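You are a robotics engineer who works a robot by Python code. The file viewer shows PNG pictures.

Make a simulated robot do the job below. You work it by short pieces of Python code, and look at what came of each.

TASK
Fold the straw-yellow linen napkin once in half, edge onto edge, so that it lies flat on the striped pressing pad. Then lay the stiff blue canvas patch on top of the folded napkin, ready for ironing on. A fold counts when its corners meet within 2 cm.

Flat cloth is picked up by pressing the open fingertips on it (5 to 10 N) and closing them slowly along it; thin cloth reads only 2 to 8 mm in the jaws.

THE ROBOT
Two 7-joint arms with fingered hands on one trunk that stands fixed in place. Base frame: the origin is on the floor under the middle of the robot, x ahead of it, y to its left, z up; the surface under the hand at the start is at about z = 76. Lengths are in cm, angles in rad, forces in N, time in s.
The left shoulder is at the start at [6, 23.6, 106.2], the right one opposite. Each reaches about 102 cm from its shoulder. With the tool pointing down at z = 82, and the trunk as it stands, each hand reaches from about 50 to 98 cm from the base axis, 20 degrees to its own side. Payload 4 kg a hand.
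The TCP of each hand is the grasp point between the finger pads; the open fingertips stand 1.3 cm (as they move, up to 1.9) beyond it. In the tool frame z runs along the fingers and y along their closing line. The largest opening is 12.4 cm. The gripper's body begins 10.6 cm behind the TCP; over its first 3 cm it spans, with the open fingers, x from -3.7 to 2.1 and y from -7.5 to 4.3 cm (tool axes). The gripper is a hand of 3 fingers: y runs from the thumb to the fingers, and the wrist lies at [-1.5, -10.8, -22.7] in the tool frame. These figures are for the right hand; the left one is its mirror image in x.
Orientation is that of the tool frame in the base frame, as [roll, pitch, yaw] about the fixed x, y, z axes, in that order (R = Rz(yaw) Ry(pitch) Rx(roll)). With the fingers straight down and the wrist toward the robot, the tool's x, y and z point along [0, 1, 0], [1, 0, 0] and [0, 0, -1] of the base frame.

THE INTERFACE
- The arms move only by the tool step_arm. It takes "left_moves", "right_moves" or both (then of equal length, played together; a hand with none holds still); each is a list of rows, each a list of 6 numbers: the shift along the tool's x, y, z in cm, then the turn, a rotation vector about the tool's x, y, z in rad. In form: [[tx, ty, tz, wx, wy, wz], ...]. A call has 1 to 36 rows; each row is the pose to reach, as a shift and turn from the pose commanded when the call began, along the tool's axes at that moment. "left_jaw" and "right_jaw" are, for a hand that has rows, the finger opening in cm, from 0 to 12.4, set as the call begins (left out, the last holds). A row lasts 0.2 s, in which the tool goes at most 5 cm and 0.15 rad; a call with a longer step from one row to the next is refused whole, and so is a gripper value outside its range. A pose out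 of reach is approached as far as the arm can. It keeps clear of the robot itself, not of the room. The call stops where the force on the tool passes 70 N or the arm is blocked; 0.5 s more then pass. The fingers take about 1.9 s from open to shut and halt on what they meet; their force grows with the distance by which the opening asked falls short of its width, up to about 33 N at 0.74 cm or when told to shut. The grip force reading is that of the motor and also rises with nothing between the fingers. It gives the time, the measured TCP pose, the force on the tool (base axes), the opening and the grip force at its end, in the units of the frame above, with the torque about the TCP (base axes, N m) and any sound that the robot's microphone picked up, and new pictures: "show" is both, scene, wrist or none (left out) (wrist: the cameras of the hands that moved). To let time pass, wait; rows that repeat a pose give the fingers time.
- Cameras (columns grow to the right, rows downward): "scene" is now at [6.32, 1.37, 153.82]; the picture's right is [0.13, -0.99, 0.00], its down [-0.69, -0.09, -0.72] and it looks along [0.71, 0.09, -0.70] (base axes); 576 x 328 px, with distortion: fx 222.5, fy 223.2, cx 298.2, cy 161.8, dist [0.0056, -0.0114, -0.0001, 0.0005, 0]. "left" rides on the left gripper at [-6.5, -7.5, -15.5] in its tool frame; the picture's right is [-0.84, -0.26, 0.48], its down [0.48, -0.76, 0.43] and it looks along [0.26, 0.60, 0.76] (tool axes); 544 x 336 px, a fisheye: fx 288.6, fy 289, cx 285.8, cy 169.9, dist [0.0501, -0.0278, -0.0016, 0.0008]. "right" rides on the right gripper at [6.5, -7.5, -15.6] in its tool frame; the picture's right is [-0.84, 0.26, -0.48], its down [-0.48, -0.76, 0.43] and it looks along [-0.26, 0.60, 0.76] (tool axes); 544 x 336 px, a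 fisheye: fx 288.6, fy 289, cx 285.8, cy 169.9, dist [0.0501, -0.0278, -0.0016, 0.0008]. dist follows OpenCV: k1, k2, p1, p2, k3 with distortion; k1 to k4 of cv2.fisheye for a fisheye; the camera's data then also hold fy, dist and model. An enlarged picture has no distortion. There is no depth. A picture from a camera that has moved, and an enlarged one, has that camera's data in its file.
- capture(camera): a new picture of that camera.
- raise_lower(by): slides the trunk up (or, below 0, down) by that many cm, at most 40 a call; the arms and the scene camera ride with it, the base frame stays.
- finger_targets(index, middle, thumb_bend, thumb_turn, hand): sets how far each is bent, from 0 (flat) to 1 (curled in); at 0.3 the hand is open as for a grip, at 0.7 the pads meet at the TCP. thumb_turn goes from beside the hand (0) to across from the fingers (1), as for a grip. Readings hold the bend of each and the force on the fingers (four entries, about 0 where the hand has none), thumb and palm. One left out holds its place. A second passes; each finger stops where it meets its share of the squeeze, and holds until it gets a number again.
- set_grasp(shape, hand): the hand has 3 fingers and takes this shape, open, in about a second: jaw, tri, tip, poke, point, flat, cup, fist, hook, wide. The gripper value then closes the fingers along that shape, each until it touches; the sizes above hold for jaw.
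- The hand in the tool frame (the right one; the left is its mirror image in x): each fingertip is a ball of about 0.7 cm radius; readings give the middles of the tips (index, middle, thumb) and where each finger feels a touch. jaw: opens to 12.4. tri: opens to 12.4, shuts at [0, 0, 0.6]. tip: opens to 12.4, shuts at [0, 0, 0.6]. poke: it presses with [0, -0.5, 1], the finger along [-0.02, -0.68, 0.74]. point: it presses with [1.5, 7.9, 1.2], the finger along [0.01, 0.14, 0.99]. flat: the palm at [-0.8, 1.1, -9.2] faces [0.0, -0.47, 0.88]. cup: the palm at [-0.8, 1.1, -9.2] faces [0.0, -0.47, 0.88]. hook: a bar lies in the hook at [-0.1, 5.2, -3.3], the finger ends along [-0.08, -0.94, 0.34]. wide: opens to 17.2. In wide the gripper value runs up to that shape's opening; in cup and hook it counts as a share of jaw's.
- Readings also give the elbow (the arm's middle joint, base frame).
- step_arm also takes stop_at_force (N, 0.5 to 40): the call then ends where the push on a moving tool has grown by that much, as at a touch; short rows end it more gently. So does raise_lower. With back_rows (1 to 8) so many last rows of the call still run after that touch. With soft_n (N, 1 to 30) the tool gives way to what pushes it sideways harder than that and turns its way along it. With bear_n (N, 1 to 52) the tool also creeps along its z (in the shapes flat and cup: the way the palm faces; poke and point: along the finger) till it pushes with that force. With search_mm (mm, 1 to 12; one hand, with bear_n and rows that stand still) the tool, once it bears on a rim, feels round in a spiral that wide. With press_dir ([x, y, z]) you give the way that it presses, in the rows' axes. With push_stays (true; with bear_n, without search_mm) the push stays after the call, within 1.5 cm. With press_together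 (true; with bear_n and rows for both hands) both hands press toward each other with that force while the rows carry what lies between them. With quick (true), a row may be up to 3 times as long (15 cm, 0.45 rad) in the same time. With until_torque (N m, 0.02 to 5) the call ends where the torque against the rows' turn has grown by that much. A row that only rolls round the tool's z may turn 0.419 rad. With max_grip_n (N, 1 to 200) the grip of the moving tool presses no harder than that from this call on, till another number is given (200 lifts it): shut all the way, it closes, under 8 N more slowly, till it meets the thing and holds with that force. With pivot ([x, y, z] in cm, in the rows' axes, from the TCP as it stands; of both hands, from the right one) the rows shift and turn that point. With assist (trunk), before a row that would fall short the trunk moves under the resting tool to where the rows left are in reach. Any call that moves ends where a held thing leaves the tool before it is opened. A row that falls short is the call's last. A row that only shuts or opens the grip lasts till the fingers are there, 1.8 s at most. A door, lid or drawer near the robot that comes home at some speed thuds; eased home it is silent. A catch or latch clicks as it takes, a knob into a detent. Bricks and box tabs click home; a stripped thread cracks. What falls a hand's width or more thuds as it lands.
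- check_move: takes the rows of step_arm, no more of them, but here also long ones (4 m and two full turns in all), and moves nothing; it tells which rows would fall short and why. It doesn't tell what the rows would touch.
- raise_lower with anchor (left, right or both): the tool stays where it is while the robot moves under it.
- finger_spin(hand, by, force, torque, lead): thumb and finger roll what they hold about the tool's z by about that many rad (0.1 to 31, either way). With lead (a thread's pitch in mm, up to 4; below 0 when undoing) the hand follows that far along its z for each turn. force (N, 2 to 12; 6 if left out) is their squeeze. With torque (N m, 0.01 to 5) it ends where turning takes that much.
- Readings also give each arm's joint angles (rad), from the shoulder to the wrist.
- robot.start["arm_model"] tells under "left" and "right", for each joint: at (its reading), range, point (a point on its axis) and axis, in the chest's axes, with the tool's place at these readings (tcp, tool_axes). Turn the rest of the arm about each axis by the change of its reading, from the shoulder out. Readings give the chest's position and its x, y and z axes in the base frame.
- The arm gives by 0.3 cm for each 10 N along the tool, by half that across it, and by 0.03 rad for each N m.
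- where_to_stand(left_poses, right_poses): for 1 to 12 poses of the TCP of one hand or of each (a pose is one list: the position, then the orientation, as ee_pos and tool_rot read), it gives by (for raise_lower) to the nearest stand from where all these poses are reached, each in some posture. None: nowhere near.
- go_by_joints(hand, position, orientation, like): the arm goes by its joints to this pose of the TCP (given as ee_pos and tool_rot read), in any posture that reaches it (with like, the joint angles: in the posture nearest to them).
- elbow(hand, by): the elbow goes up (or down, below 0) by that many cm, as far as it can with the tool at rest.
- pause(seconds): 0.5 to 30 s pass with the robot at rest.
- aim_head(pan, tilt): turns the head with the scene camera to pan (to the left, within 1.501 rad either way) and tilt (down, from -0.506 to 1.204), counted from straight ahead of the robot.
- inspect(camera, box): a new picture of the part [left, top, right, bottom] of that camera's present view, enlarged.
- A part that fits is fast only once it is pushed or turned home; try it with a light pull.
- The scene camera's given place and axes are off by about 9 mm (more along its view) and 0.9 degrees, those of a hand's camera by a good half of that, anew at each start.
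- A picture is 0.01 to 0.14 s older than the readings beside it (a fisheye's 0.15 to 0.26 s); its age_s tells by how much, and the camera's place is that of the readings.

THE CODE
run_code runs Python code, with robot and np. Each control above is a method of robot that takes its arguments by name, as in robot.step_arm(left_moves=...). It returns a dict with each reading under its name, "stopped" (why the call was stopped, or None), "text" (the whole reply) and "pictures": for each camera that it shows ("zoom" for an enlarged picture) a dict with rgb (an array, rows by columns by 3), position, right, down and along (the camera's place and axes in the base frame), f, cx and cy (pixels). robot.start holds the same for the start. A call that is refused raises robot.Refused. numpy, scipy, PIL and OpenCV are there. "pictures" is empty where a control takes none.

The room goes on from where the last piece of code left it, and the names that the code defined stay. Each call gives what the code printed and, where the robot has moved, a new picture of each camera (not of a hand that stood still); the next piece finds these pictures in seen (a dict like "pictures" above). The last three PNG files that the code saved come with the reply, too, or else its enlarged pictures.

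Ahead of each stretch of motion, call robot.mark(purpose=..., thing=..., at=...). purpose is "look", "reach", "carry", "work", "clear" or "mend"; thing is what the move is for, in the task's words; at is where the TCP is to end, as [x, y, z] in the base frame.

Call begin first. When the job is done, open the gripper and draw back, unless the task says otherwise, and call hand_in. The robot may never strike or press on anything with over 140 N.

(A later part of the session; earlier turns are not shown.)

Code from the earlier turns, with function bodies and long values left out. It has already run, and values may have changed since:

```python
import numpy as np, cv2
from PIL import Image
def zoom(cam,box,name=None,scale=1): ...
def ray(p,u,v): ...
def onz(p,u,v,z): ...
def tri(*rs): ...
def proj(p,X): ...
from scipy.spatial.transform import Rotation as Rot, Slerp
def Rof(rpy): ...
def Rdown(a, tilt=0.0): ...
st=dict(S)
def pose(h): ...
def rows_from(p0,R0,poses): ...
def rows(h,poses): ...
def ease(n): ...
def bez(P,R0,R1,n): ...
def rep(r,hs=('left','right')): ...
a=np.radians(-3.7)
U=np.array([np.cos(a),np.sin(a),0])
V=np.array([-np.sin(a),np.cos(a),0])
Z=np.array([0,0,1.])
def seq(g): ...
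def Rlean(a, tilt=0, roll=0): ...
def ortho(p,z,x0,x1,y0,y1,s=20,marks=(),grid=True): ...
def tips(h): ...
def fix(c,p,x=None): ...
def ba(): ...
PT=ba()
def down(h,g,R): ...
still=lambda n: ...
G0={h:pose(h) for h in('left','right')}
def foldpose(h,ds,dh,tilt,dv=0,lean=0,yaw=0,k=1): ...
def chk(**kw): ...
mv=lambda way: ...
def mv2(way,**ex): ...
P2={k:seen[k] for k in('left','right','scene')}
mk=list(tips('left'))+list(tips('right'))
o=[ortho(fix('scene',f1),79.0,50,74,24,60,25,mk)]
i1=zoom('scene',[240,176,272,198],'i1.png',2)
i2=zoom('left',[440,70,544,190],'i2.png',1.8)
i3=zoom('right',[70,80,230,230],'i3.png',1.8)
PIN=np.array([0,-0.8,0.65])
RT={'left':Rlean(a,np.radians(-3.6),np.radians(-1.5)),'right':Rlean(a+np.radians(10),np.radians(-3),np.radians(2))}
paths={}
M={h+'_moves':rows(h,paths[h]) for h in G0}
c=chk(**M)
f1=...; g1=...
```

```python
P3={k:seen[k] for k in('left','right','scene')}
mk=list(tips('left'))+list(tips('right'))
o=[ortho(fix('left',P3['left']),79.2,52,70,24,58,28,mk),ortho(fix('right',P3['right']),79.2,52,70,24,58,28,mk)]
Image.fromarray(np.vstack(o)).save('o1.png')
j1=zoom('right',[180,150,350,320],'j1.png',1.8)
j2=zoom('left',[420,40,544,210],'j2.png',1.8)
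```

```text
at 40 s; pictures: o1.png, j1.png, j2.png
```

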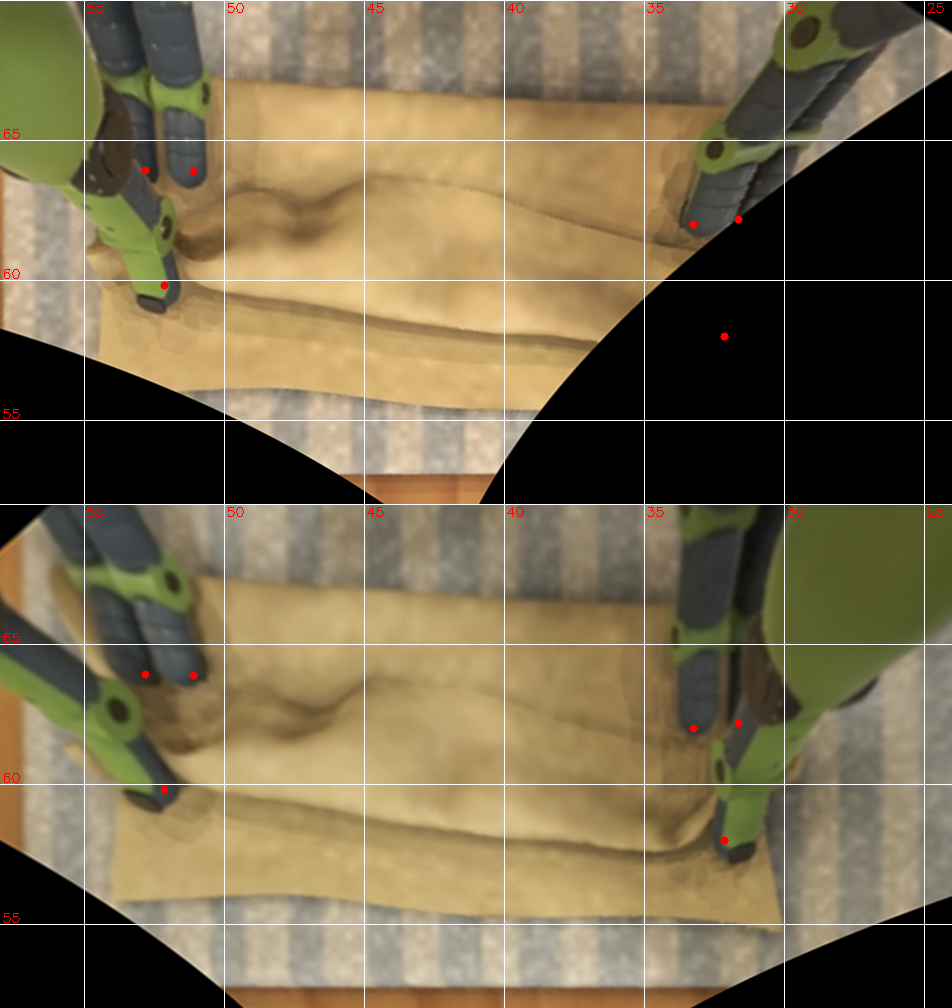

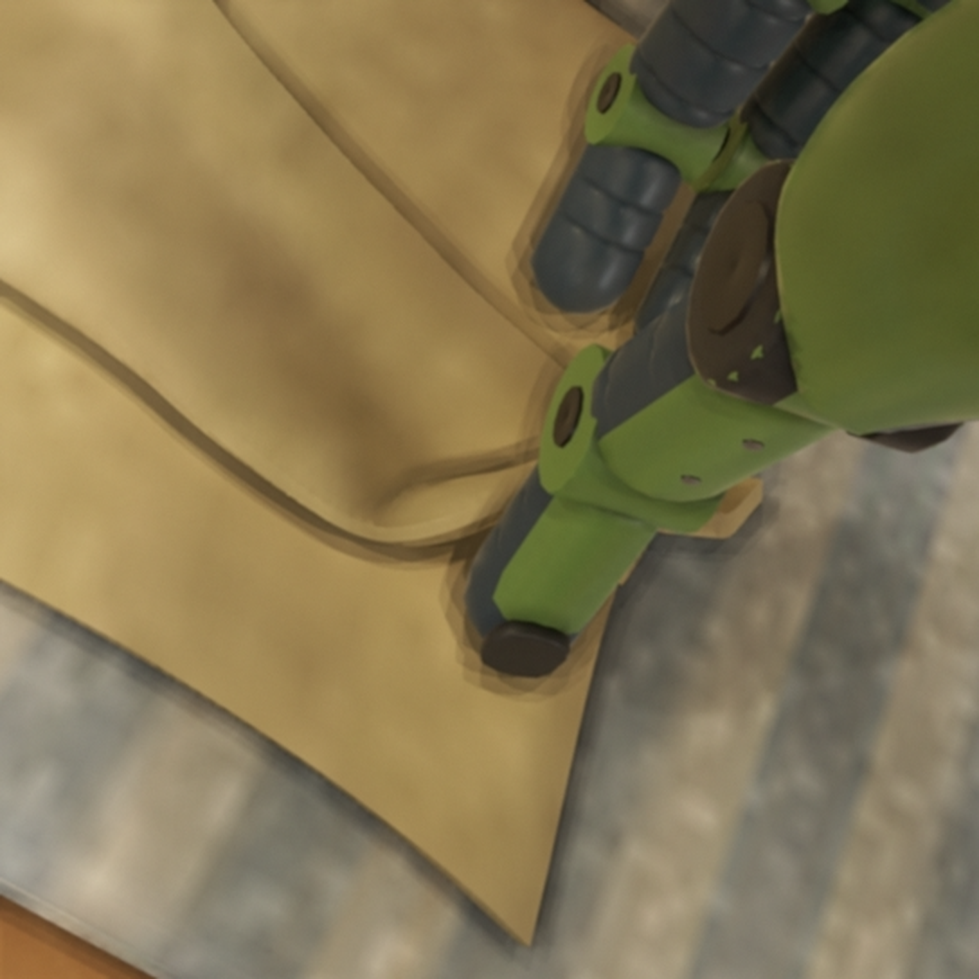

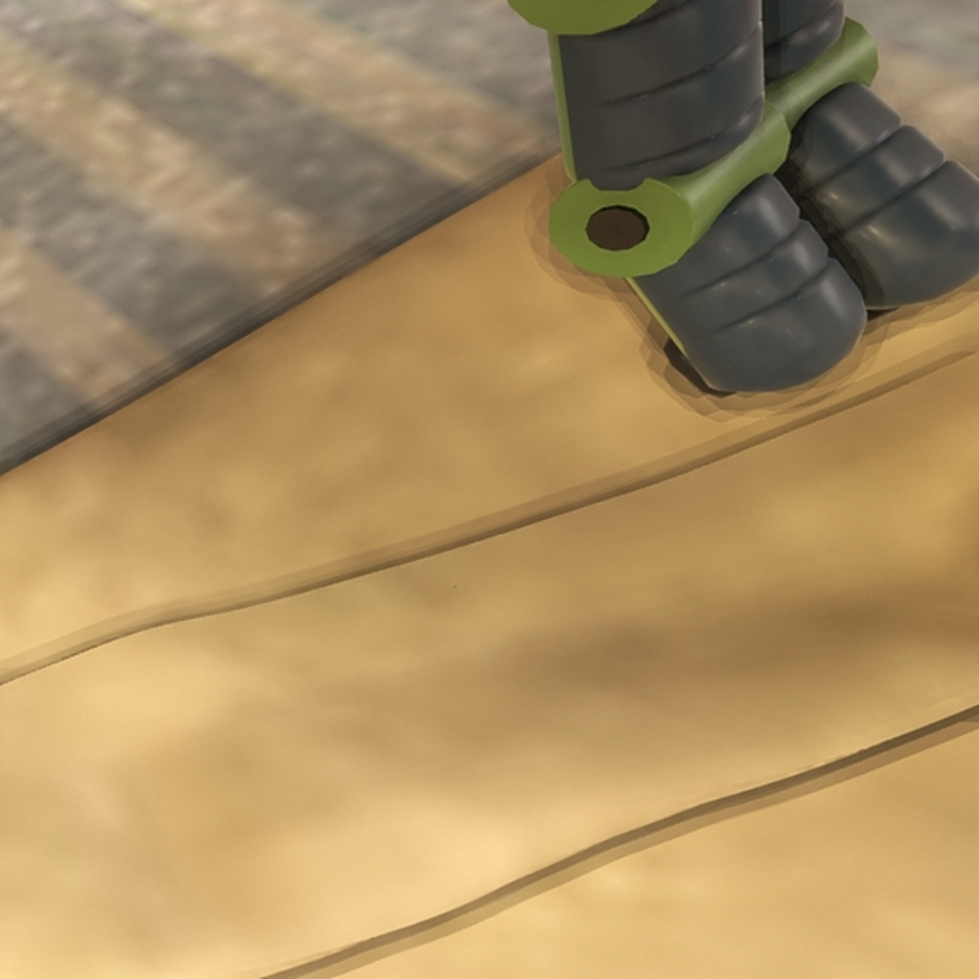

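```python
def shift(h,offs):
    p,R=pose(h);return rows(h,[(p+np.array(o,float),R) for o in offs])
offs=[-0.1*U-0.3*Z,-0.5*U-0.45*Z]+[-d*U-0.45*Z for d in(1.1,1.8,2.5,3.2,3.8)]
M={h+'_moves':shift(h,offs) for h in G0}
c=chk(**M);print(c)
if 'short' not in c[0]:
    robot.mark(purpose='work',thing='straw-yellow linen napkin',at=[float(v) for v in pose('left')[0]+offs[-1]])
    r=robot.step_arm(**M);rep(r);print(tips('left'),tips('right'))
def look2(z=79.0):
    P={k:robot.capture(camera=k)['pictures'][k] for k in('left','right')}
    mk=list(tips('left'))+list(tips('right'))
    o=[ortho(fix(k,P[k]),z,51,70,24,58,28,mk) for k in P]
    Image.fromarray(np.vstack(o)).save('o1.png');return P
P4=look2()
g1=zoom('right',[0,20,200,220],'g1.png',1.6)
j1=zoom('right',[180,150,350,320],'j1.png',1.6)
```

```text
['every row is in reach']
t 41.4 stopped None
left ee_pos=[58.21, 52.39, 80.12] tool_rot=[-3.08, 0.03, 1.503] ft_force=[0.4, 0.5, 0.5] finger_gap=2.72 grasp_force=0.1 finger forces=[0.0, 0.1, 0.1, 0.0, 0.1, 0.0] fingertips=[[-0.76, 2.01, 0.47], [0.94, 1.93, 0.37], [0.0, -2.08, 0.78]]
right ee_pos=[56.36, 32.3, 80.17] tool_rot=[-3.086, -0.038, 1.676] ft_force=[0.5, -0.9, -0.1] finger_gap=2.66 grasp_force=0.0 finger forces=[0.0, 0.1, 0.1, 0.0, 0.0, 0.0] fingertips=[[0.72, 2.0, 0.48], [-0.91, 1.99, 0.53], [0.02, -2.09, 0.86]]
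[[60.13 51.48 79.55]
 [60.17 53.18 79.6 ]
 [56.09 52.51 79.47]] [[58.24 33.24 79.61]
 [58.4  31.63 79.5 ]
 [54.23 32.12 79.43]]
at 41 s; pictures: scene, right, left, o1.png, g1.png, j1.png
```

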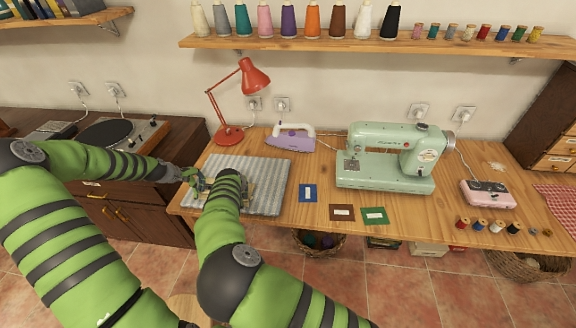

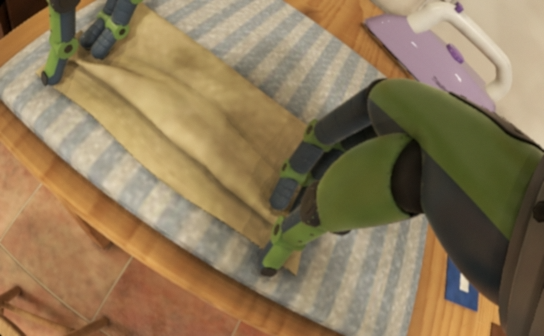

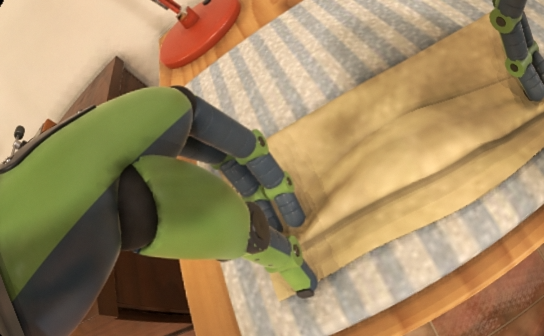

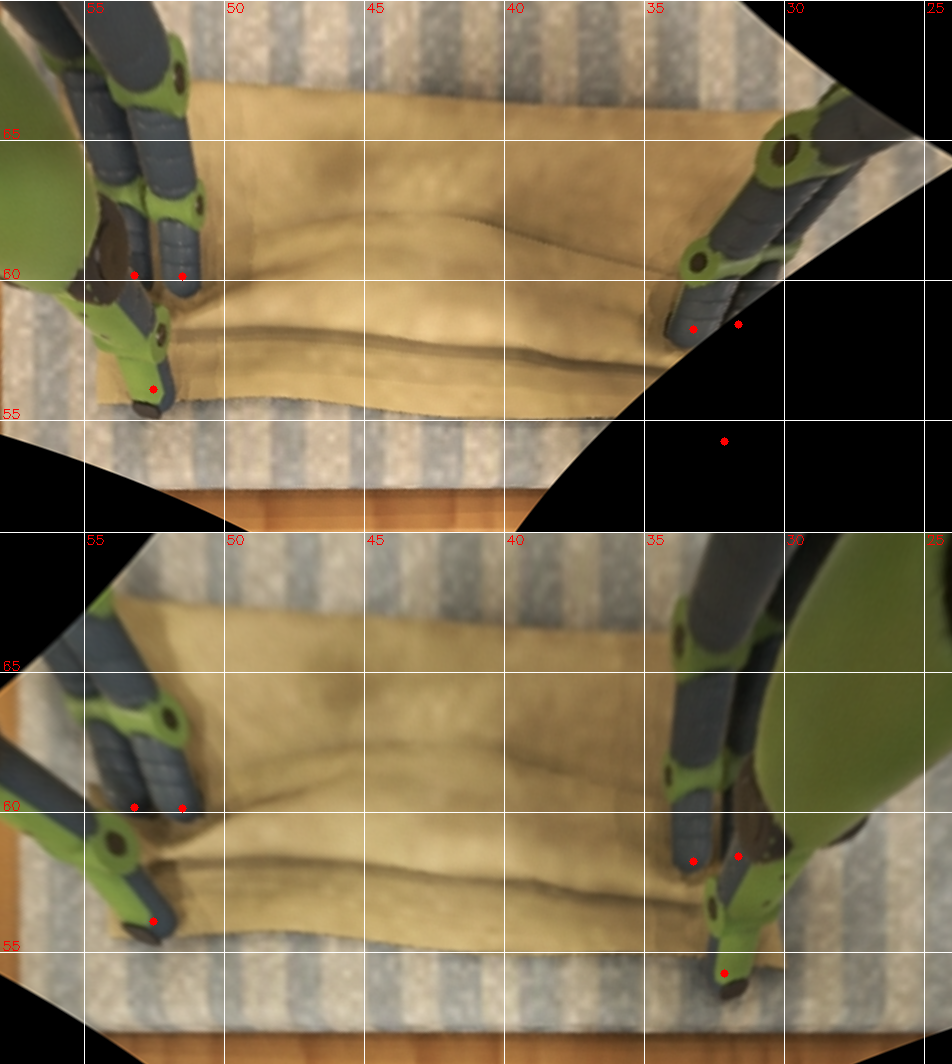

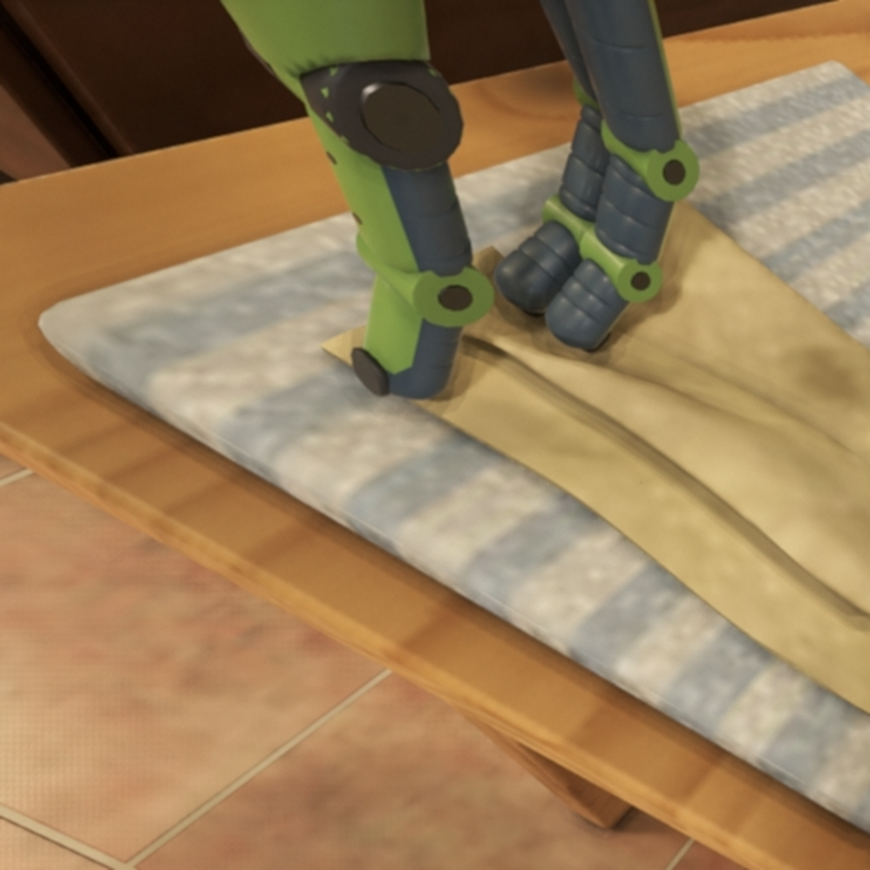

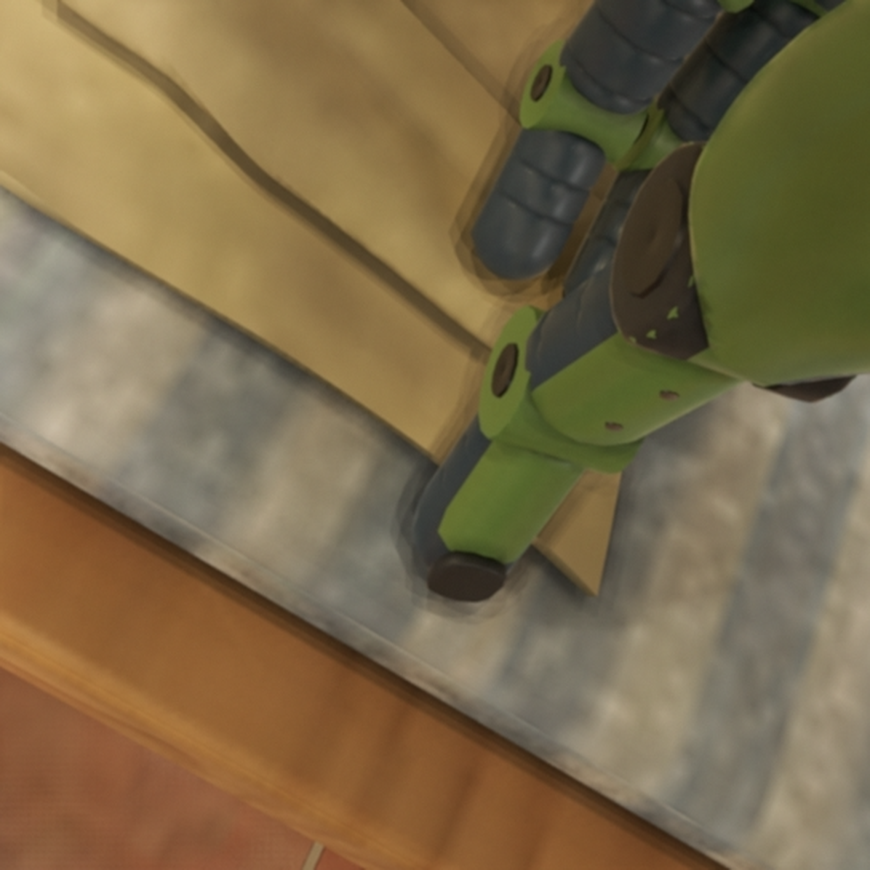

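```python
RT={'left':Rlean(a,np.radians(-6.5),np.radians(-1.5)),'right':Rlean(a+np.radians(8),np.radians(-6.5),np.radians(3))}
GT={'left':np.array([66.4,51.8,81.3]),'right':np.array([65.3,32.2,81.3])}
M={}
for h in G0:
    p,R=pose(h);g=GT[h]
    M[h+'_moves']=rows(h,bez([p,p+3.6*Z,g+2.2*Z,g],R,RT[h],8))
c=chk(**M);print(c)
if 'short' not in c[0]:
    robot.mark(purpose='mend',thing='straw-yellow linen napkin',at=[66.4,51.8,79.8])
    r=robot.step_arm(**M);rep(r);print(tips('left'),tips('right'))
def look2(z=79.0,x0=51,x1=71):
    P={k:robot.capture(camera=k)['pictures'][k] for k in('left','right')}
    mk=list(tips('left'))+list(tips('right'))
    o=[ortho(fix(k,P[k]),z,x0,x1,24,58,26,mk) for k in P]
    Image.fromarray(np.vstack(o)).save('o1.png');return P
P5=look2()
f1=zoom('scene',[180,148,276,216],'f1.png',2)
g1=zoom('right',[0,20,200,220],'g1.png',1.6)
```

```text
['every row is in reach']
t 43.4 stopped None
left ee_pos=[66.37, 51.66, 81.19] tool_rot=[-3.027, 0.026, 1.508] ft_force=[-0.2, -0.3, 0.4] finger_gap=2.72 grasp_force=0.0 finger forces=[0.0, 0.0, 0.0, 0.0, 0.0, 0.1] fingertips=[[-0.76, 2.01, 0.47], [0.94, 1.93, 0.37], [0.0, -2.08, 0.78]]
right ee_pos=[65.31, 32.24, 81.29] tool_rot=[-3.028, -0.044, 1.649] ft_force=[0.4, 0.3, 0.0] finger_gap=2.66 grasp_force=0.1 finger forces=[0.0, 0.0, 0.0, 0.0, 0.0, 0.0] fingertips=[[0.72, 2.0, 0.48], [-0.91, 1.99, 0.53], [0.02, -2.09, 0.86]]
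[[68.26 50.76 80.51]
 [68.3  52.46 80.58]
 [64.22 51.78 80.65]] [[67.18 33.14 80.62]
 [67.29 31.52 80.5 ]
 [63.14 32.12 80.67]]
at 43 s; pictures: scene, right, left, o1.png, f1.png, g1.png
```

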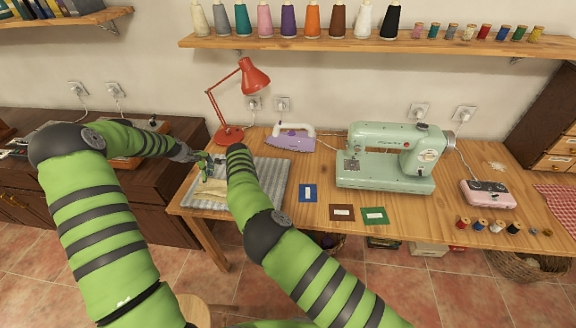

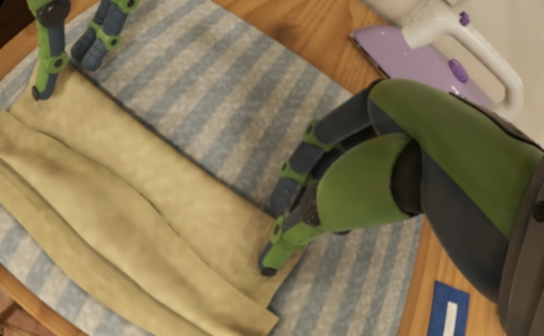

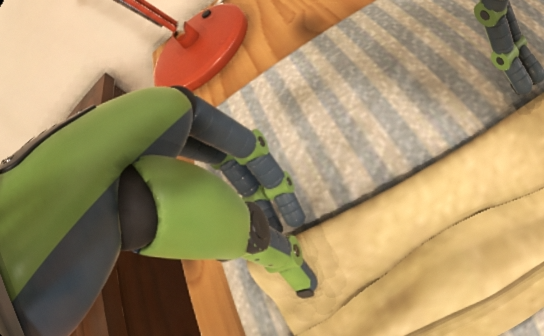

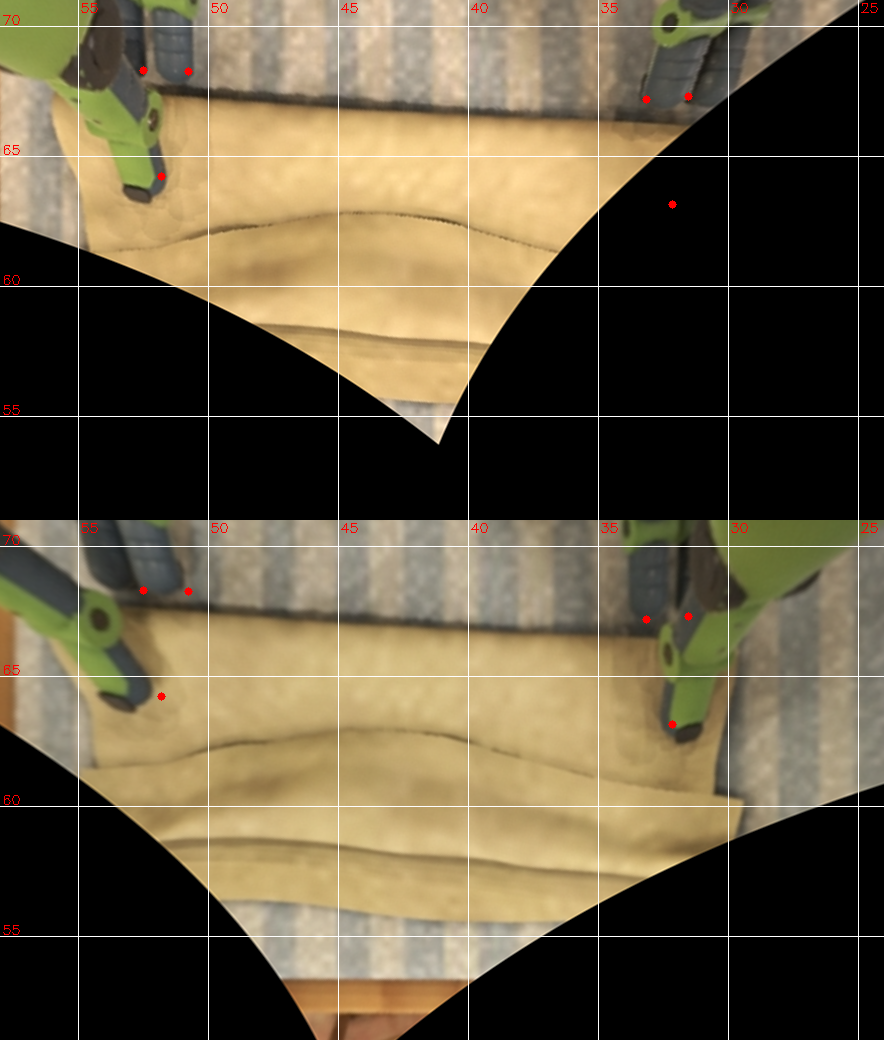

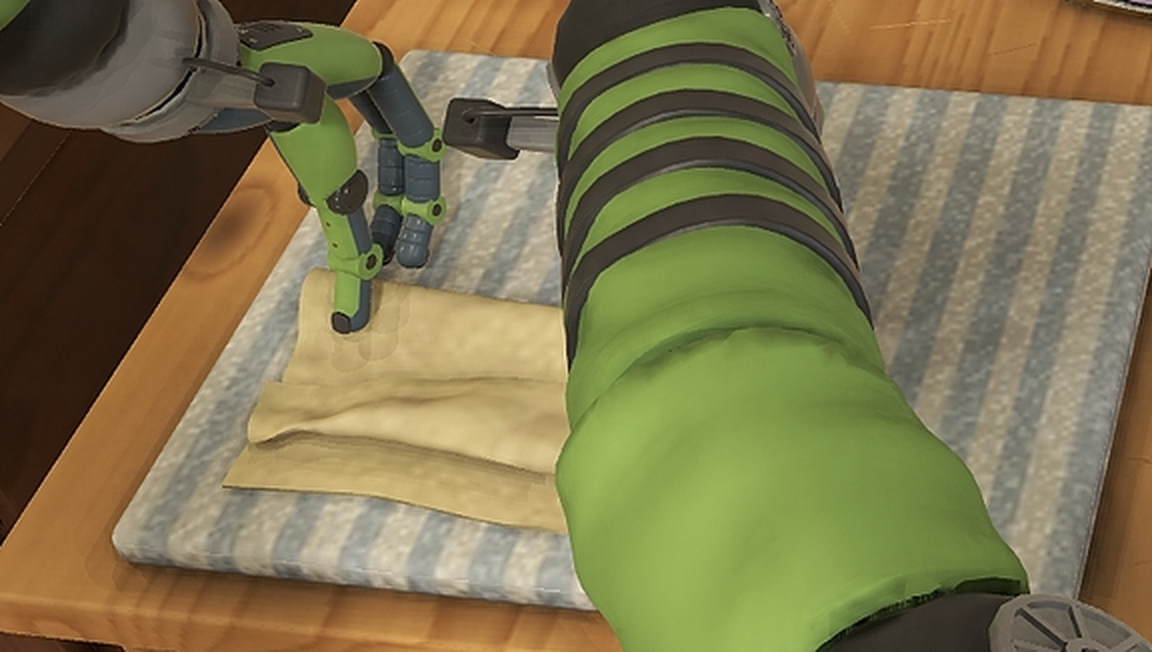

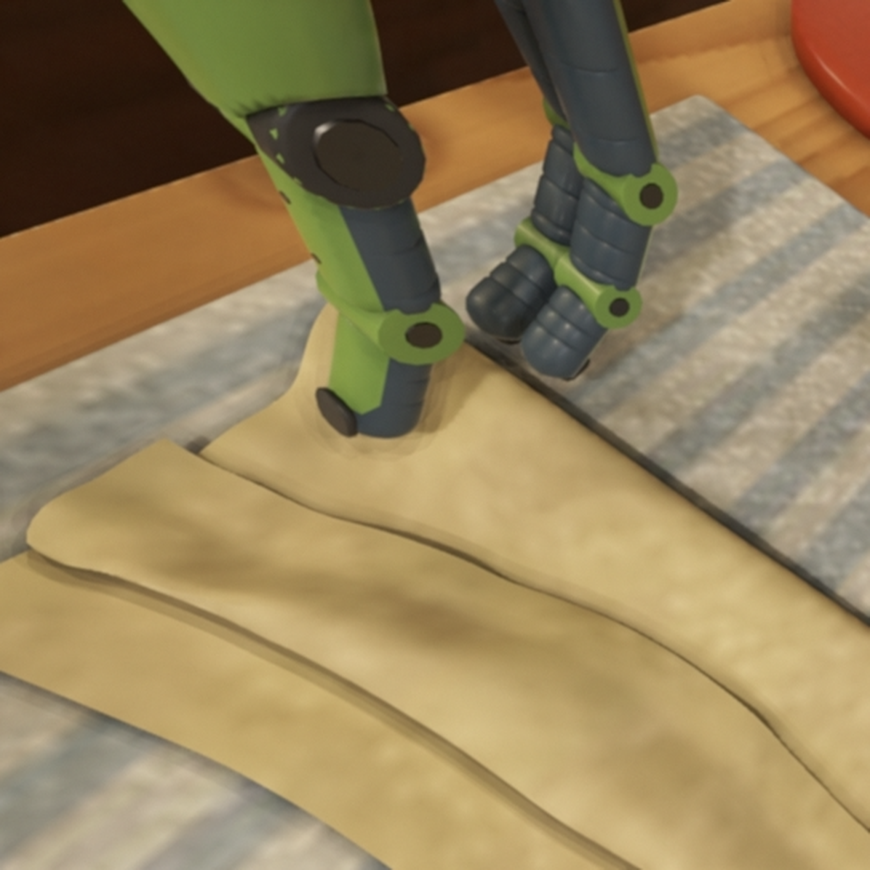

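```python
robot.mark(purpose='mend',thing='straw-yellow linen napkin',at=[66.4,51.8,79.8])
M={}
for h in G0:
    p,R=pose(h);d=np.array([0.1,0.2,0]) if h=='left' else np.array([0.2,0,0])
    M[h+'_moves']=rows(h,[(np.array([*(p+d)[:2],z]),R) for z in(80.85,80.45,80.2,80.0,79.85,79.7,79.55,79.4,79.25)])
r=robot.step_arm(**M,stop_at_force=3);rep(r)
r=robot.step_arm(left_moves=still(3),right_moves=still(3),bear_n=5.5);rep(r);print(tips('left'),tips('right'))
r=robot.step_arm(left_moves=still(5),right_moves=still(5),bear_n=5.5,left_jaw=0,right_jaw=0,max_grip_n=7.5);rep(r);print(tips('left'),tips('right'))
P6=look2()
f1=zoom('scene',[180,148,276,216],'f1.png',2)
g1=zoom('right',[0,20,200,220],'g1.png',1.6)
```

```text
t 45.9 stopped stopped in row 9 (right hand): the force on the tool changed by as much as was asked; the commanded pose now lies on the row's line, as far along as the tool got
left ee_pos=[66.43, 51.91, 79.7] tool_rot=[-3.029, 0.026, 1.508] ft_force=[-0.1, 0.2, 0.9] finger_gap=2.72 grasp_force=0.2 finger forces=[1.0, 0.1, 0.0, 0.1, 0.0, 0.1] fingertips=[[-0.76, 2.01, 0.47], [0.94, 1.93, 0.37], [0.0, -2.08, 0.78]]
right ee_pos=[65.52, 32.44, 79.63] tool_rot=[-3.032, -0.044, 1.651] ft_force=[0.3, 0.0, 2.5] finger_gap=2.7 grasp_force=0.0 finger forces=[1.8, 0.1, 0.1, 0.0, 0.1, 0.1] fingertips=[[0.72, 2.0, 0.48], [-0.91, 1.99, 0.53], [0.02, -2.09, 0.86]]
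t 47.2 stopped None
left ee_pos=[66.54, 51.91, 79.59] tool_rot=[-3.033, 0.024, 1.508] ft_force=[1.1, 0.5, 4.2] finger_gap=2.8 grasp_force=0.1 finger forces=[3.7, 0.0, 0.0, 0.1, 0.0, 0.1] fingertips=[[-0.8, 1.96, 0.43], [0.94, 1.93, 0.37], [0.0, -2.08, 0.78]]
right ee_pos=[65.48, 32.43, 79.6] tool_rot=[-3.032, -0.045, 1.652] ft_force=[1.3, 0.6, 3.8] finger_gap=2.75 grasp_force=0.1 finger forces=[1.8, 1.9, 0.0, 0.1, 0.1, 0.0] fingertips=[[0.72, 2.0, 0.48], [-0.92, 2.0, 0.38], [0.02, -2.09, 0.86]]
[[68.39 50.98 78.97]
 [68.47 52.72 78.99]
 [64.39 52.03 79.04]] [[67.35 33.34 78.94]
 [67.49 31.7  78.96]
 [63.31 32.3  78.98]]
t 49.5 stopped None
left ee_pos=[66.49, 51.87, 79.59] tool_rot=[-3.026, 0.025, 1.506] ft_force=[-0.1, -1.1, 5.9] finger_gap=0.03 grasp_force=7.5 finger forces=[0.0, 0.0, 0.1, 0.0, 0.1, 0.0] fingertips=[[-0.81, 0.09, 0.51], [0.86, 0.24, 0.4], [0.04, -1.39, 0.79]]
right ee_pos=[65.45, 32.36, 79.5] tool_rot=[-3.027, -0.047, 1.651] ft_force=[-2.0, 0.0, 6.6] finger_gap=0.03 grasp_force=8.0 finger forces=[0.1, 0.0, 0.0, 0.1, 0.1, 0.0] fingertips=[[0.79, 0.33, 0.52], [-0.81, 0.29, 0.49], [0.06, -0.98, 0.67]]
[[66.47 51.05 79.09]
 [66.74 52.7  79.14]
 [65.02 51.99 78.96]] [[65.65 33.19 78.98]
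 [65.74 31.6  78.94]
 [64.4  32.36 78.95]]
at 51 s; pictures: scene, right, left, o1.png, f1.png, g1.png
```

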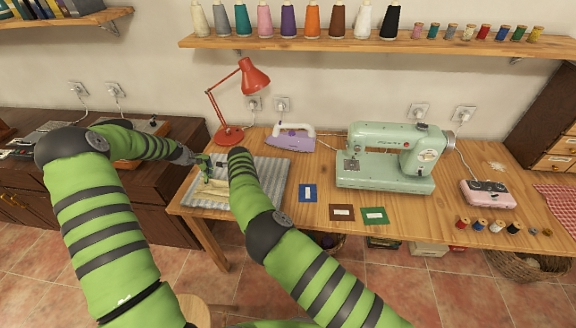

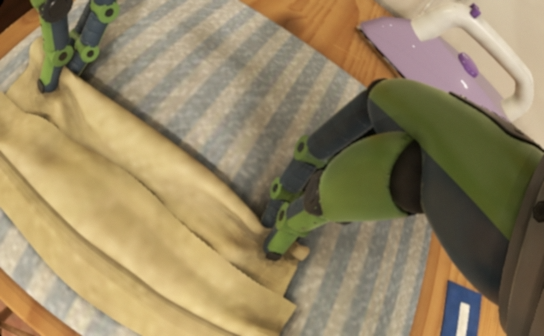

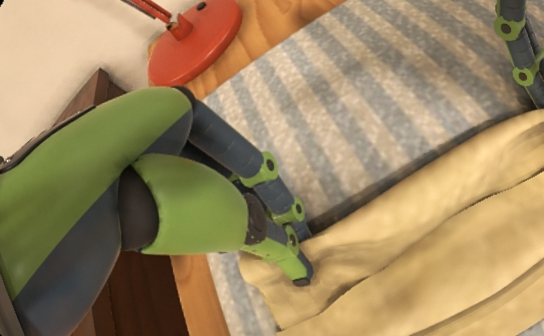

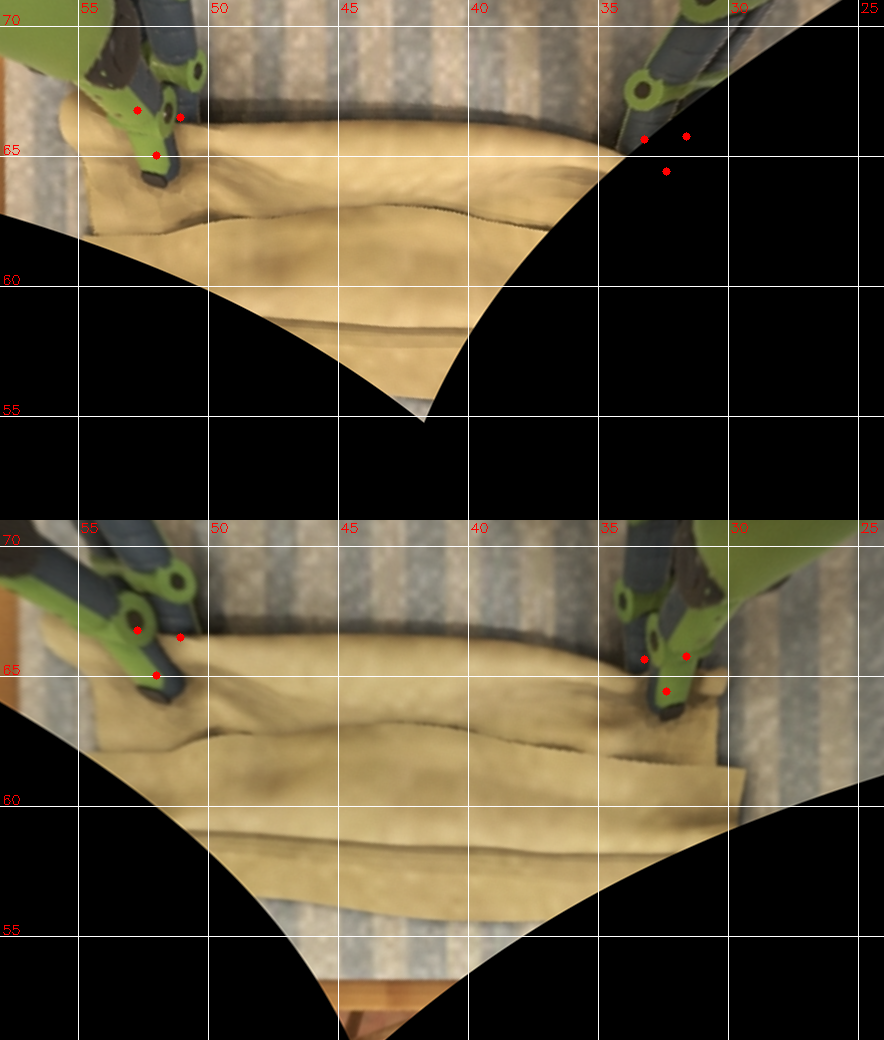

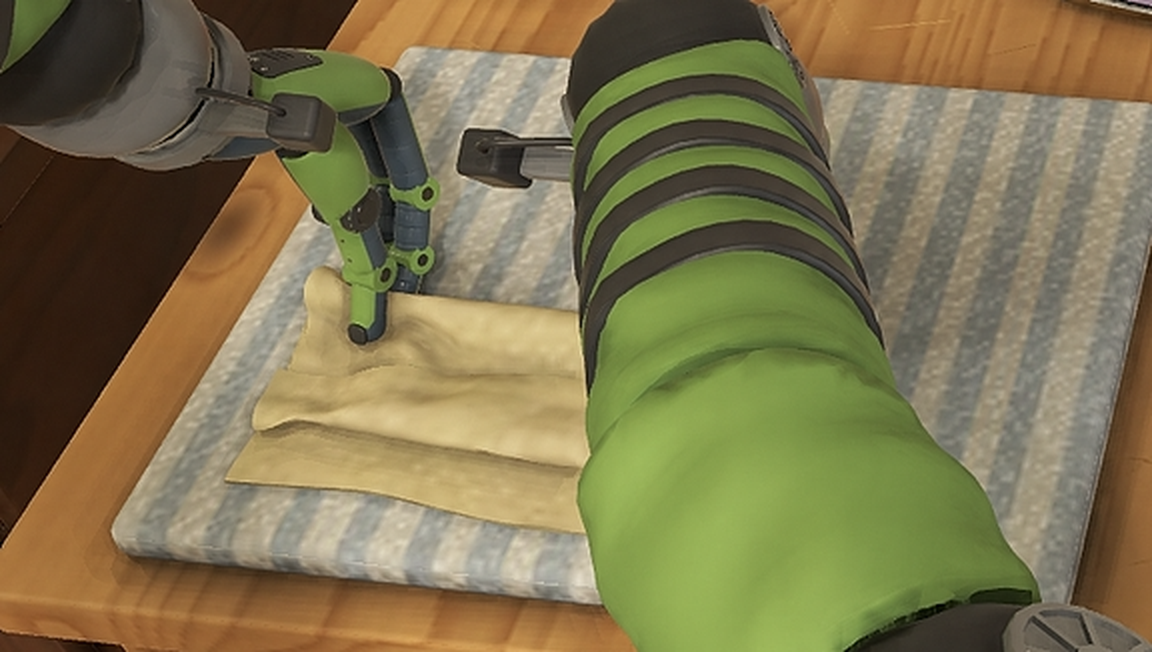

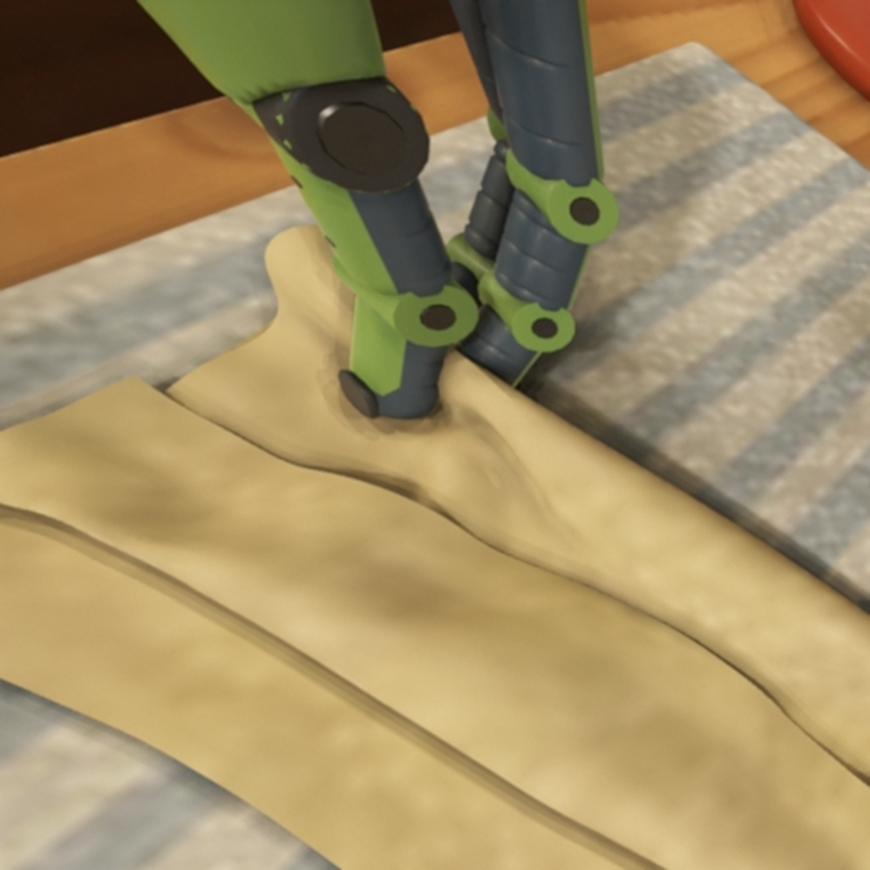

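```python
G1={h:pose(h) for h in G0}
PIN=np.array([0,-0.5,0.65])
def page(h,ds,dh,tilt,dv=0):
    p,R=G1[h]; q=p+R@PIN
    R2=Rot.from_rotvec(-np.radians(tilt)*V).as_matrix()@R
    return q-ds*U+dh*Z+dv*V-R2@PIN,R2
up=[(0.05,0.5,0),(0.3,1.3,1),(0.9,2.3,2),(1.7,3.4,3),(2.6,4.5,4),(3.5,5.5,5),(4.4,6.5,6),(5.2,7.4,6.5),(5.9,8.1,6.5),(6.3,8.5,6.5)]
pg=lambda way:{h+'_moves':rows(h,[page(h,*w) for w in way]) for h in G0}
c=chk(**pg(up));print(c)
if 'short' not in c[0]:
    robot.mark(purpose='mend',thing='straw-yellow linen napkin',at=[float(v) for v in page('left',*up[-1])[0]])
    r=robot.step_arm(**pg(up),left_jaw=0,right_jaw=0,max_grip_n=15);rep(r)
    f1=zoom('scene',[180,148,276,216],'f1.png',2)
    g1=zoom('right',[0,20,320,336],'g1.png',1.6)
    g2=zoom('left',[240,100,544,336],'g2.png',1.6)
```

```text
['every row is in reach']
t 56.6 stopped None
left ee_pos=[60.08, 52.22, 87.76] tool_rot=[3.141, 0.02, 1.504] ft_force=[0.3, -1.1, -0.3] finger_gap=0.0 grasp_force=14.5 finger forces=[0.1, 0.0, 0.0, 0.0, 0.0, 0.0] fingertips=[[-0.81, 0.09, 0.51], [0.86, 0.24, 0.4], [0.1, -1.16, 0.65]]
right ee_pos=[58.98, 32.75, 87.92] tool_rot=[-3.138, -0.029, 1.652] ft_force=[0.2, 1.0, -0.1] finger_gap=0.03 grasp_force=14.2 finger forces=[0.1, 0.0, 0.1, 0.0, 0.1, 0.0] fingertips=[[0.92, 0.22, 0.51], [-0.81, 0.29, 0.49], [-0.14, -0.89, 0.67]]
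at 58 s; pictures: scene, right, left, f1.png, g1.png, g2.png
```

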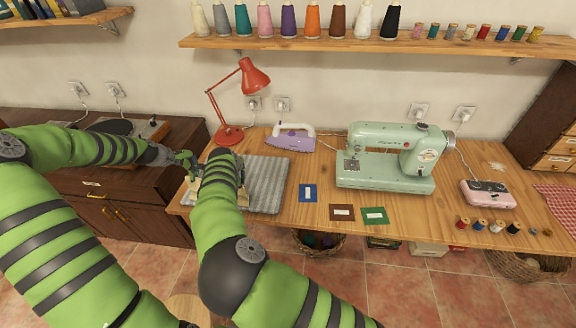

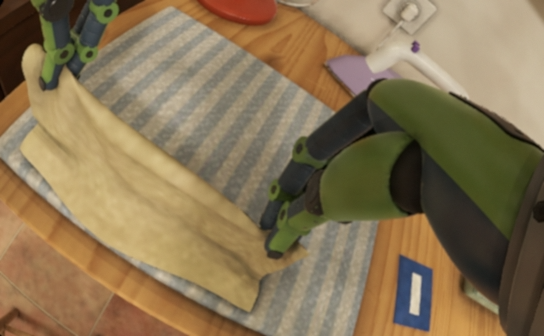

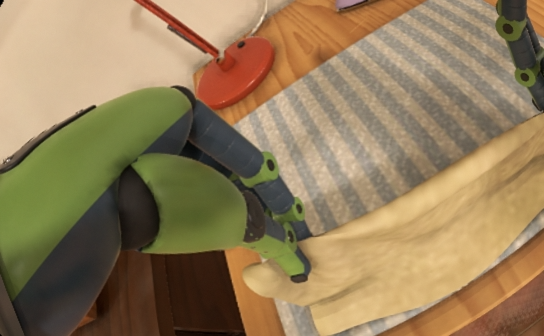

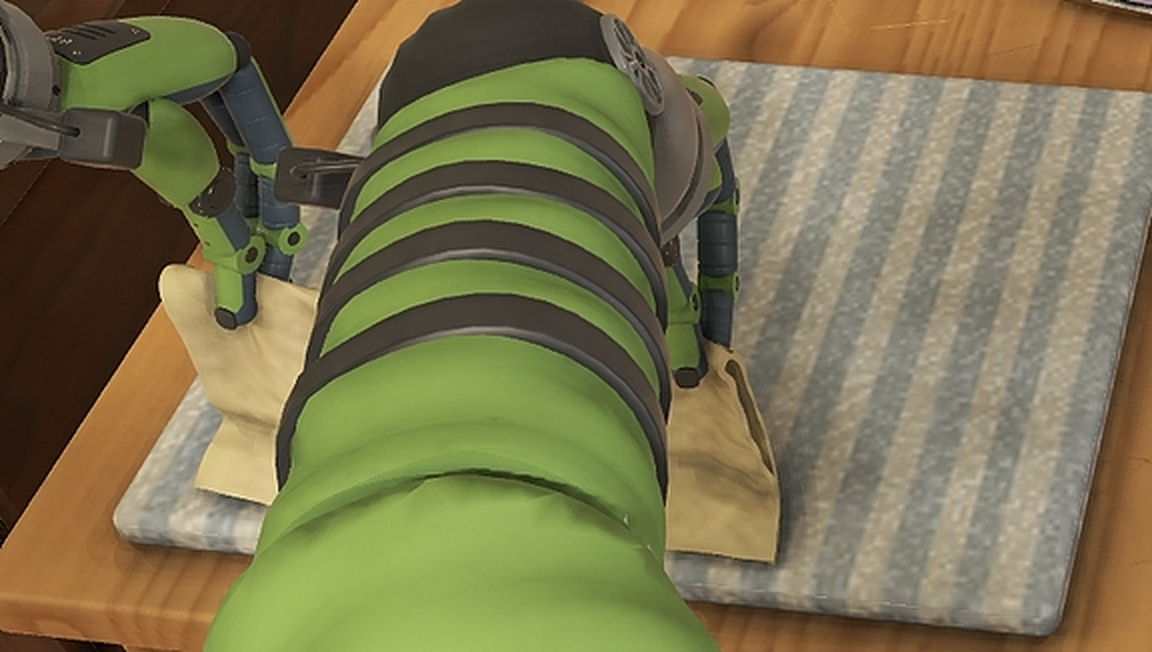

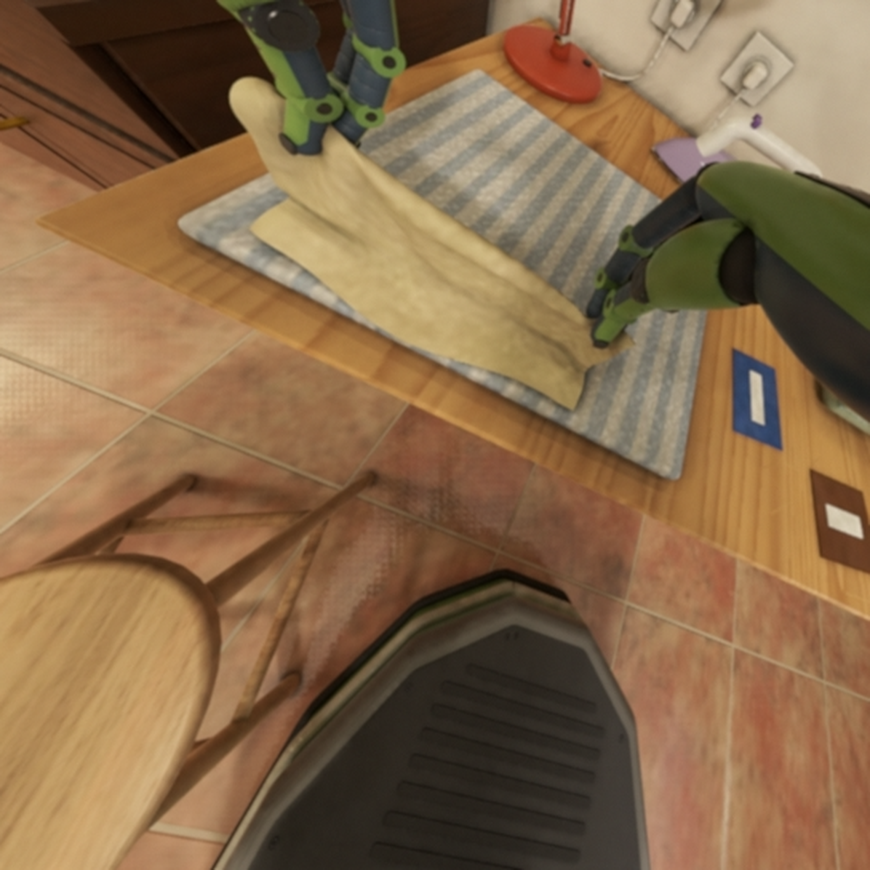

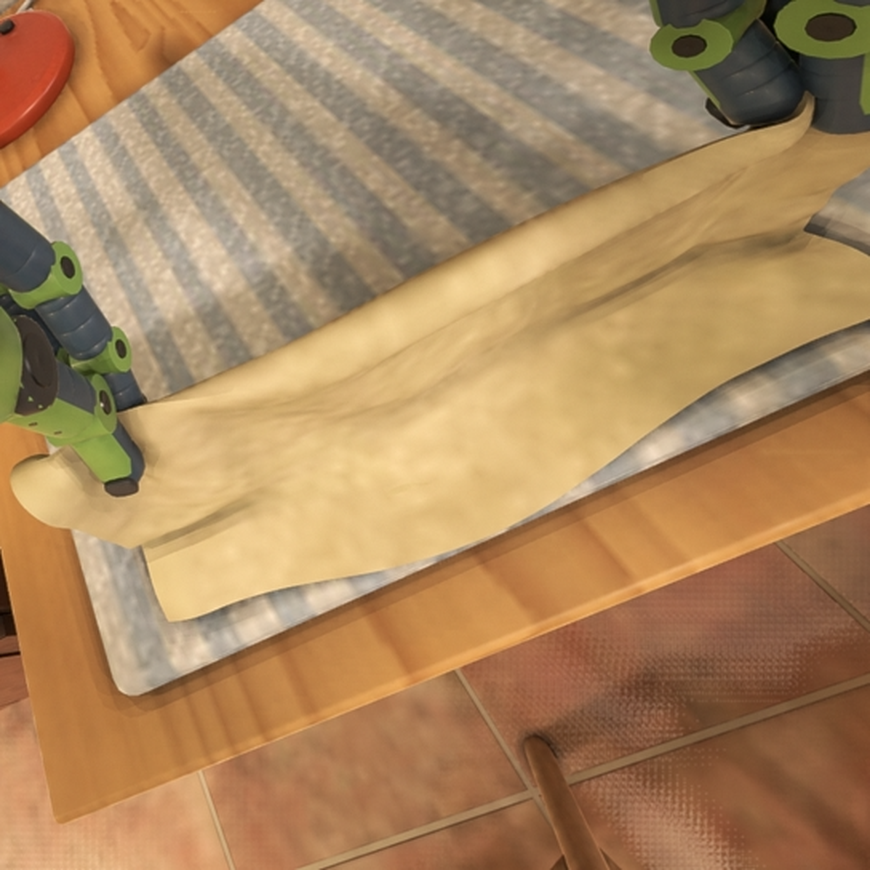

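```python
dn=[(5.8,8.3,6.5),(4.8,7.7,6),(3.6,6.7,5),(2.3,5.5,3.5),(1.1,4.3,2),(0,3.1,0),(-1.0,2.0,-2),(-1.8,1.1,-3.5),(-2.3,0.6,-4.5),(-2.6,0.4,-5)]
c=chk(**pg(dn));print(c)
if 'short' not in c[0]:
    robot.mark(purpose='work',thing='straw-yellow linen napkin',at=[float(v) for v in page('left',*dn[-1])[0]])
    r=robot.step_arm(**pg(dn));rep(r);print(tips('left'),tips('right'))
    P7=look2(78.6,52,73)
    f1=zoom('scene',[180,148,276,216],'f1.png',2)
    g1=zoom('right',[0,20,300,336],'g1.png',1.6)
```

```text
['every row is in reach']
t 62.4 stopped None
left ee_pos=[69.22, 51.75, 79.98] tool_rot=[-2.94, 0.032, 1.509] ft_force=[0.6, -0.5, 0.3] finger_gap=0.0 grasp_force=14.8 finger forces=[0.0, 0.1, 0.1, 0.0, 0.0, 0.0] fingertips=[[-0.81, 0.09, 0.51], [0.96, 0.15, 0.46], [0.19, -1.1, 0.79]]
right ee_pos=[67.99, 32.31, 79.73] tool_rot=[-2.941, -0.063, 1.643] ft_force=[-0.5, 0.6, -0.7] finger_gap=0.03 grasp_force=15.1 finger forces=[0.0, 0.0, 0.1, 0.0, 0.0, 0.1] fingertips=[[0.92, 0.22, 0.51], [-0.81, 0.29, 0.49], [-0.14, -0.89, 0.67]]
[[69.16 50.93 79.49]
 [69.33 52.69 79.47]
 [68.   52.   79.42]] [[68.03 33.27 79.25]
 [68.23 31.55 79.14]
 [66.99 32.13 79.24]]
at 63 s; pictures: scene, right, left, o1.png, f1.png, g1.png
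```

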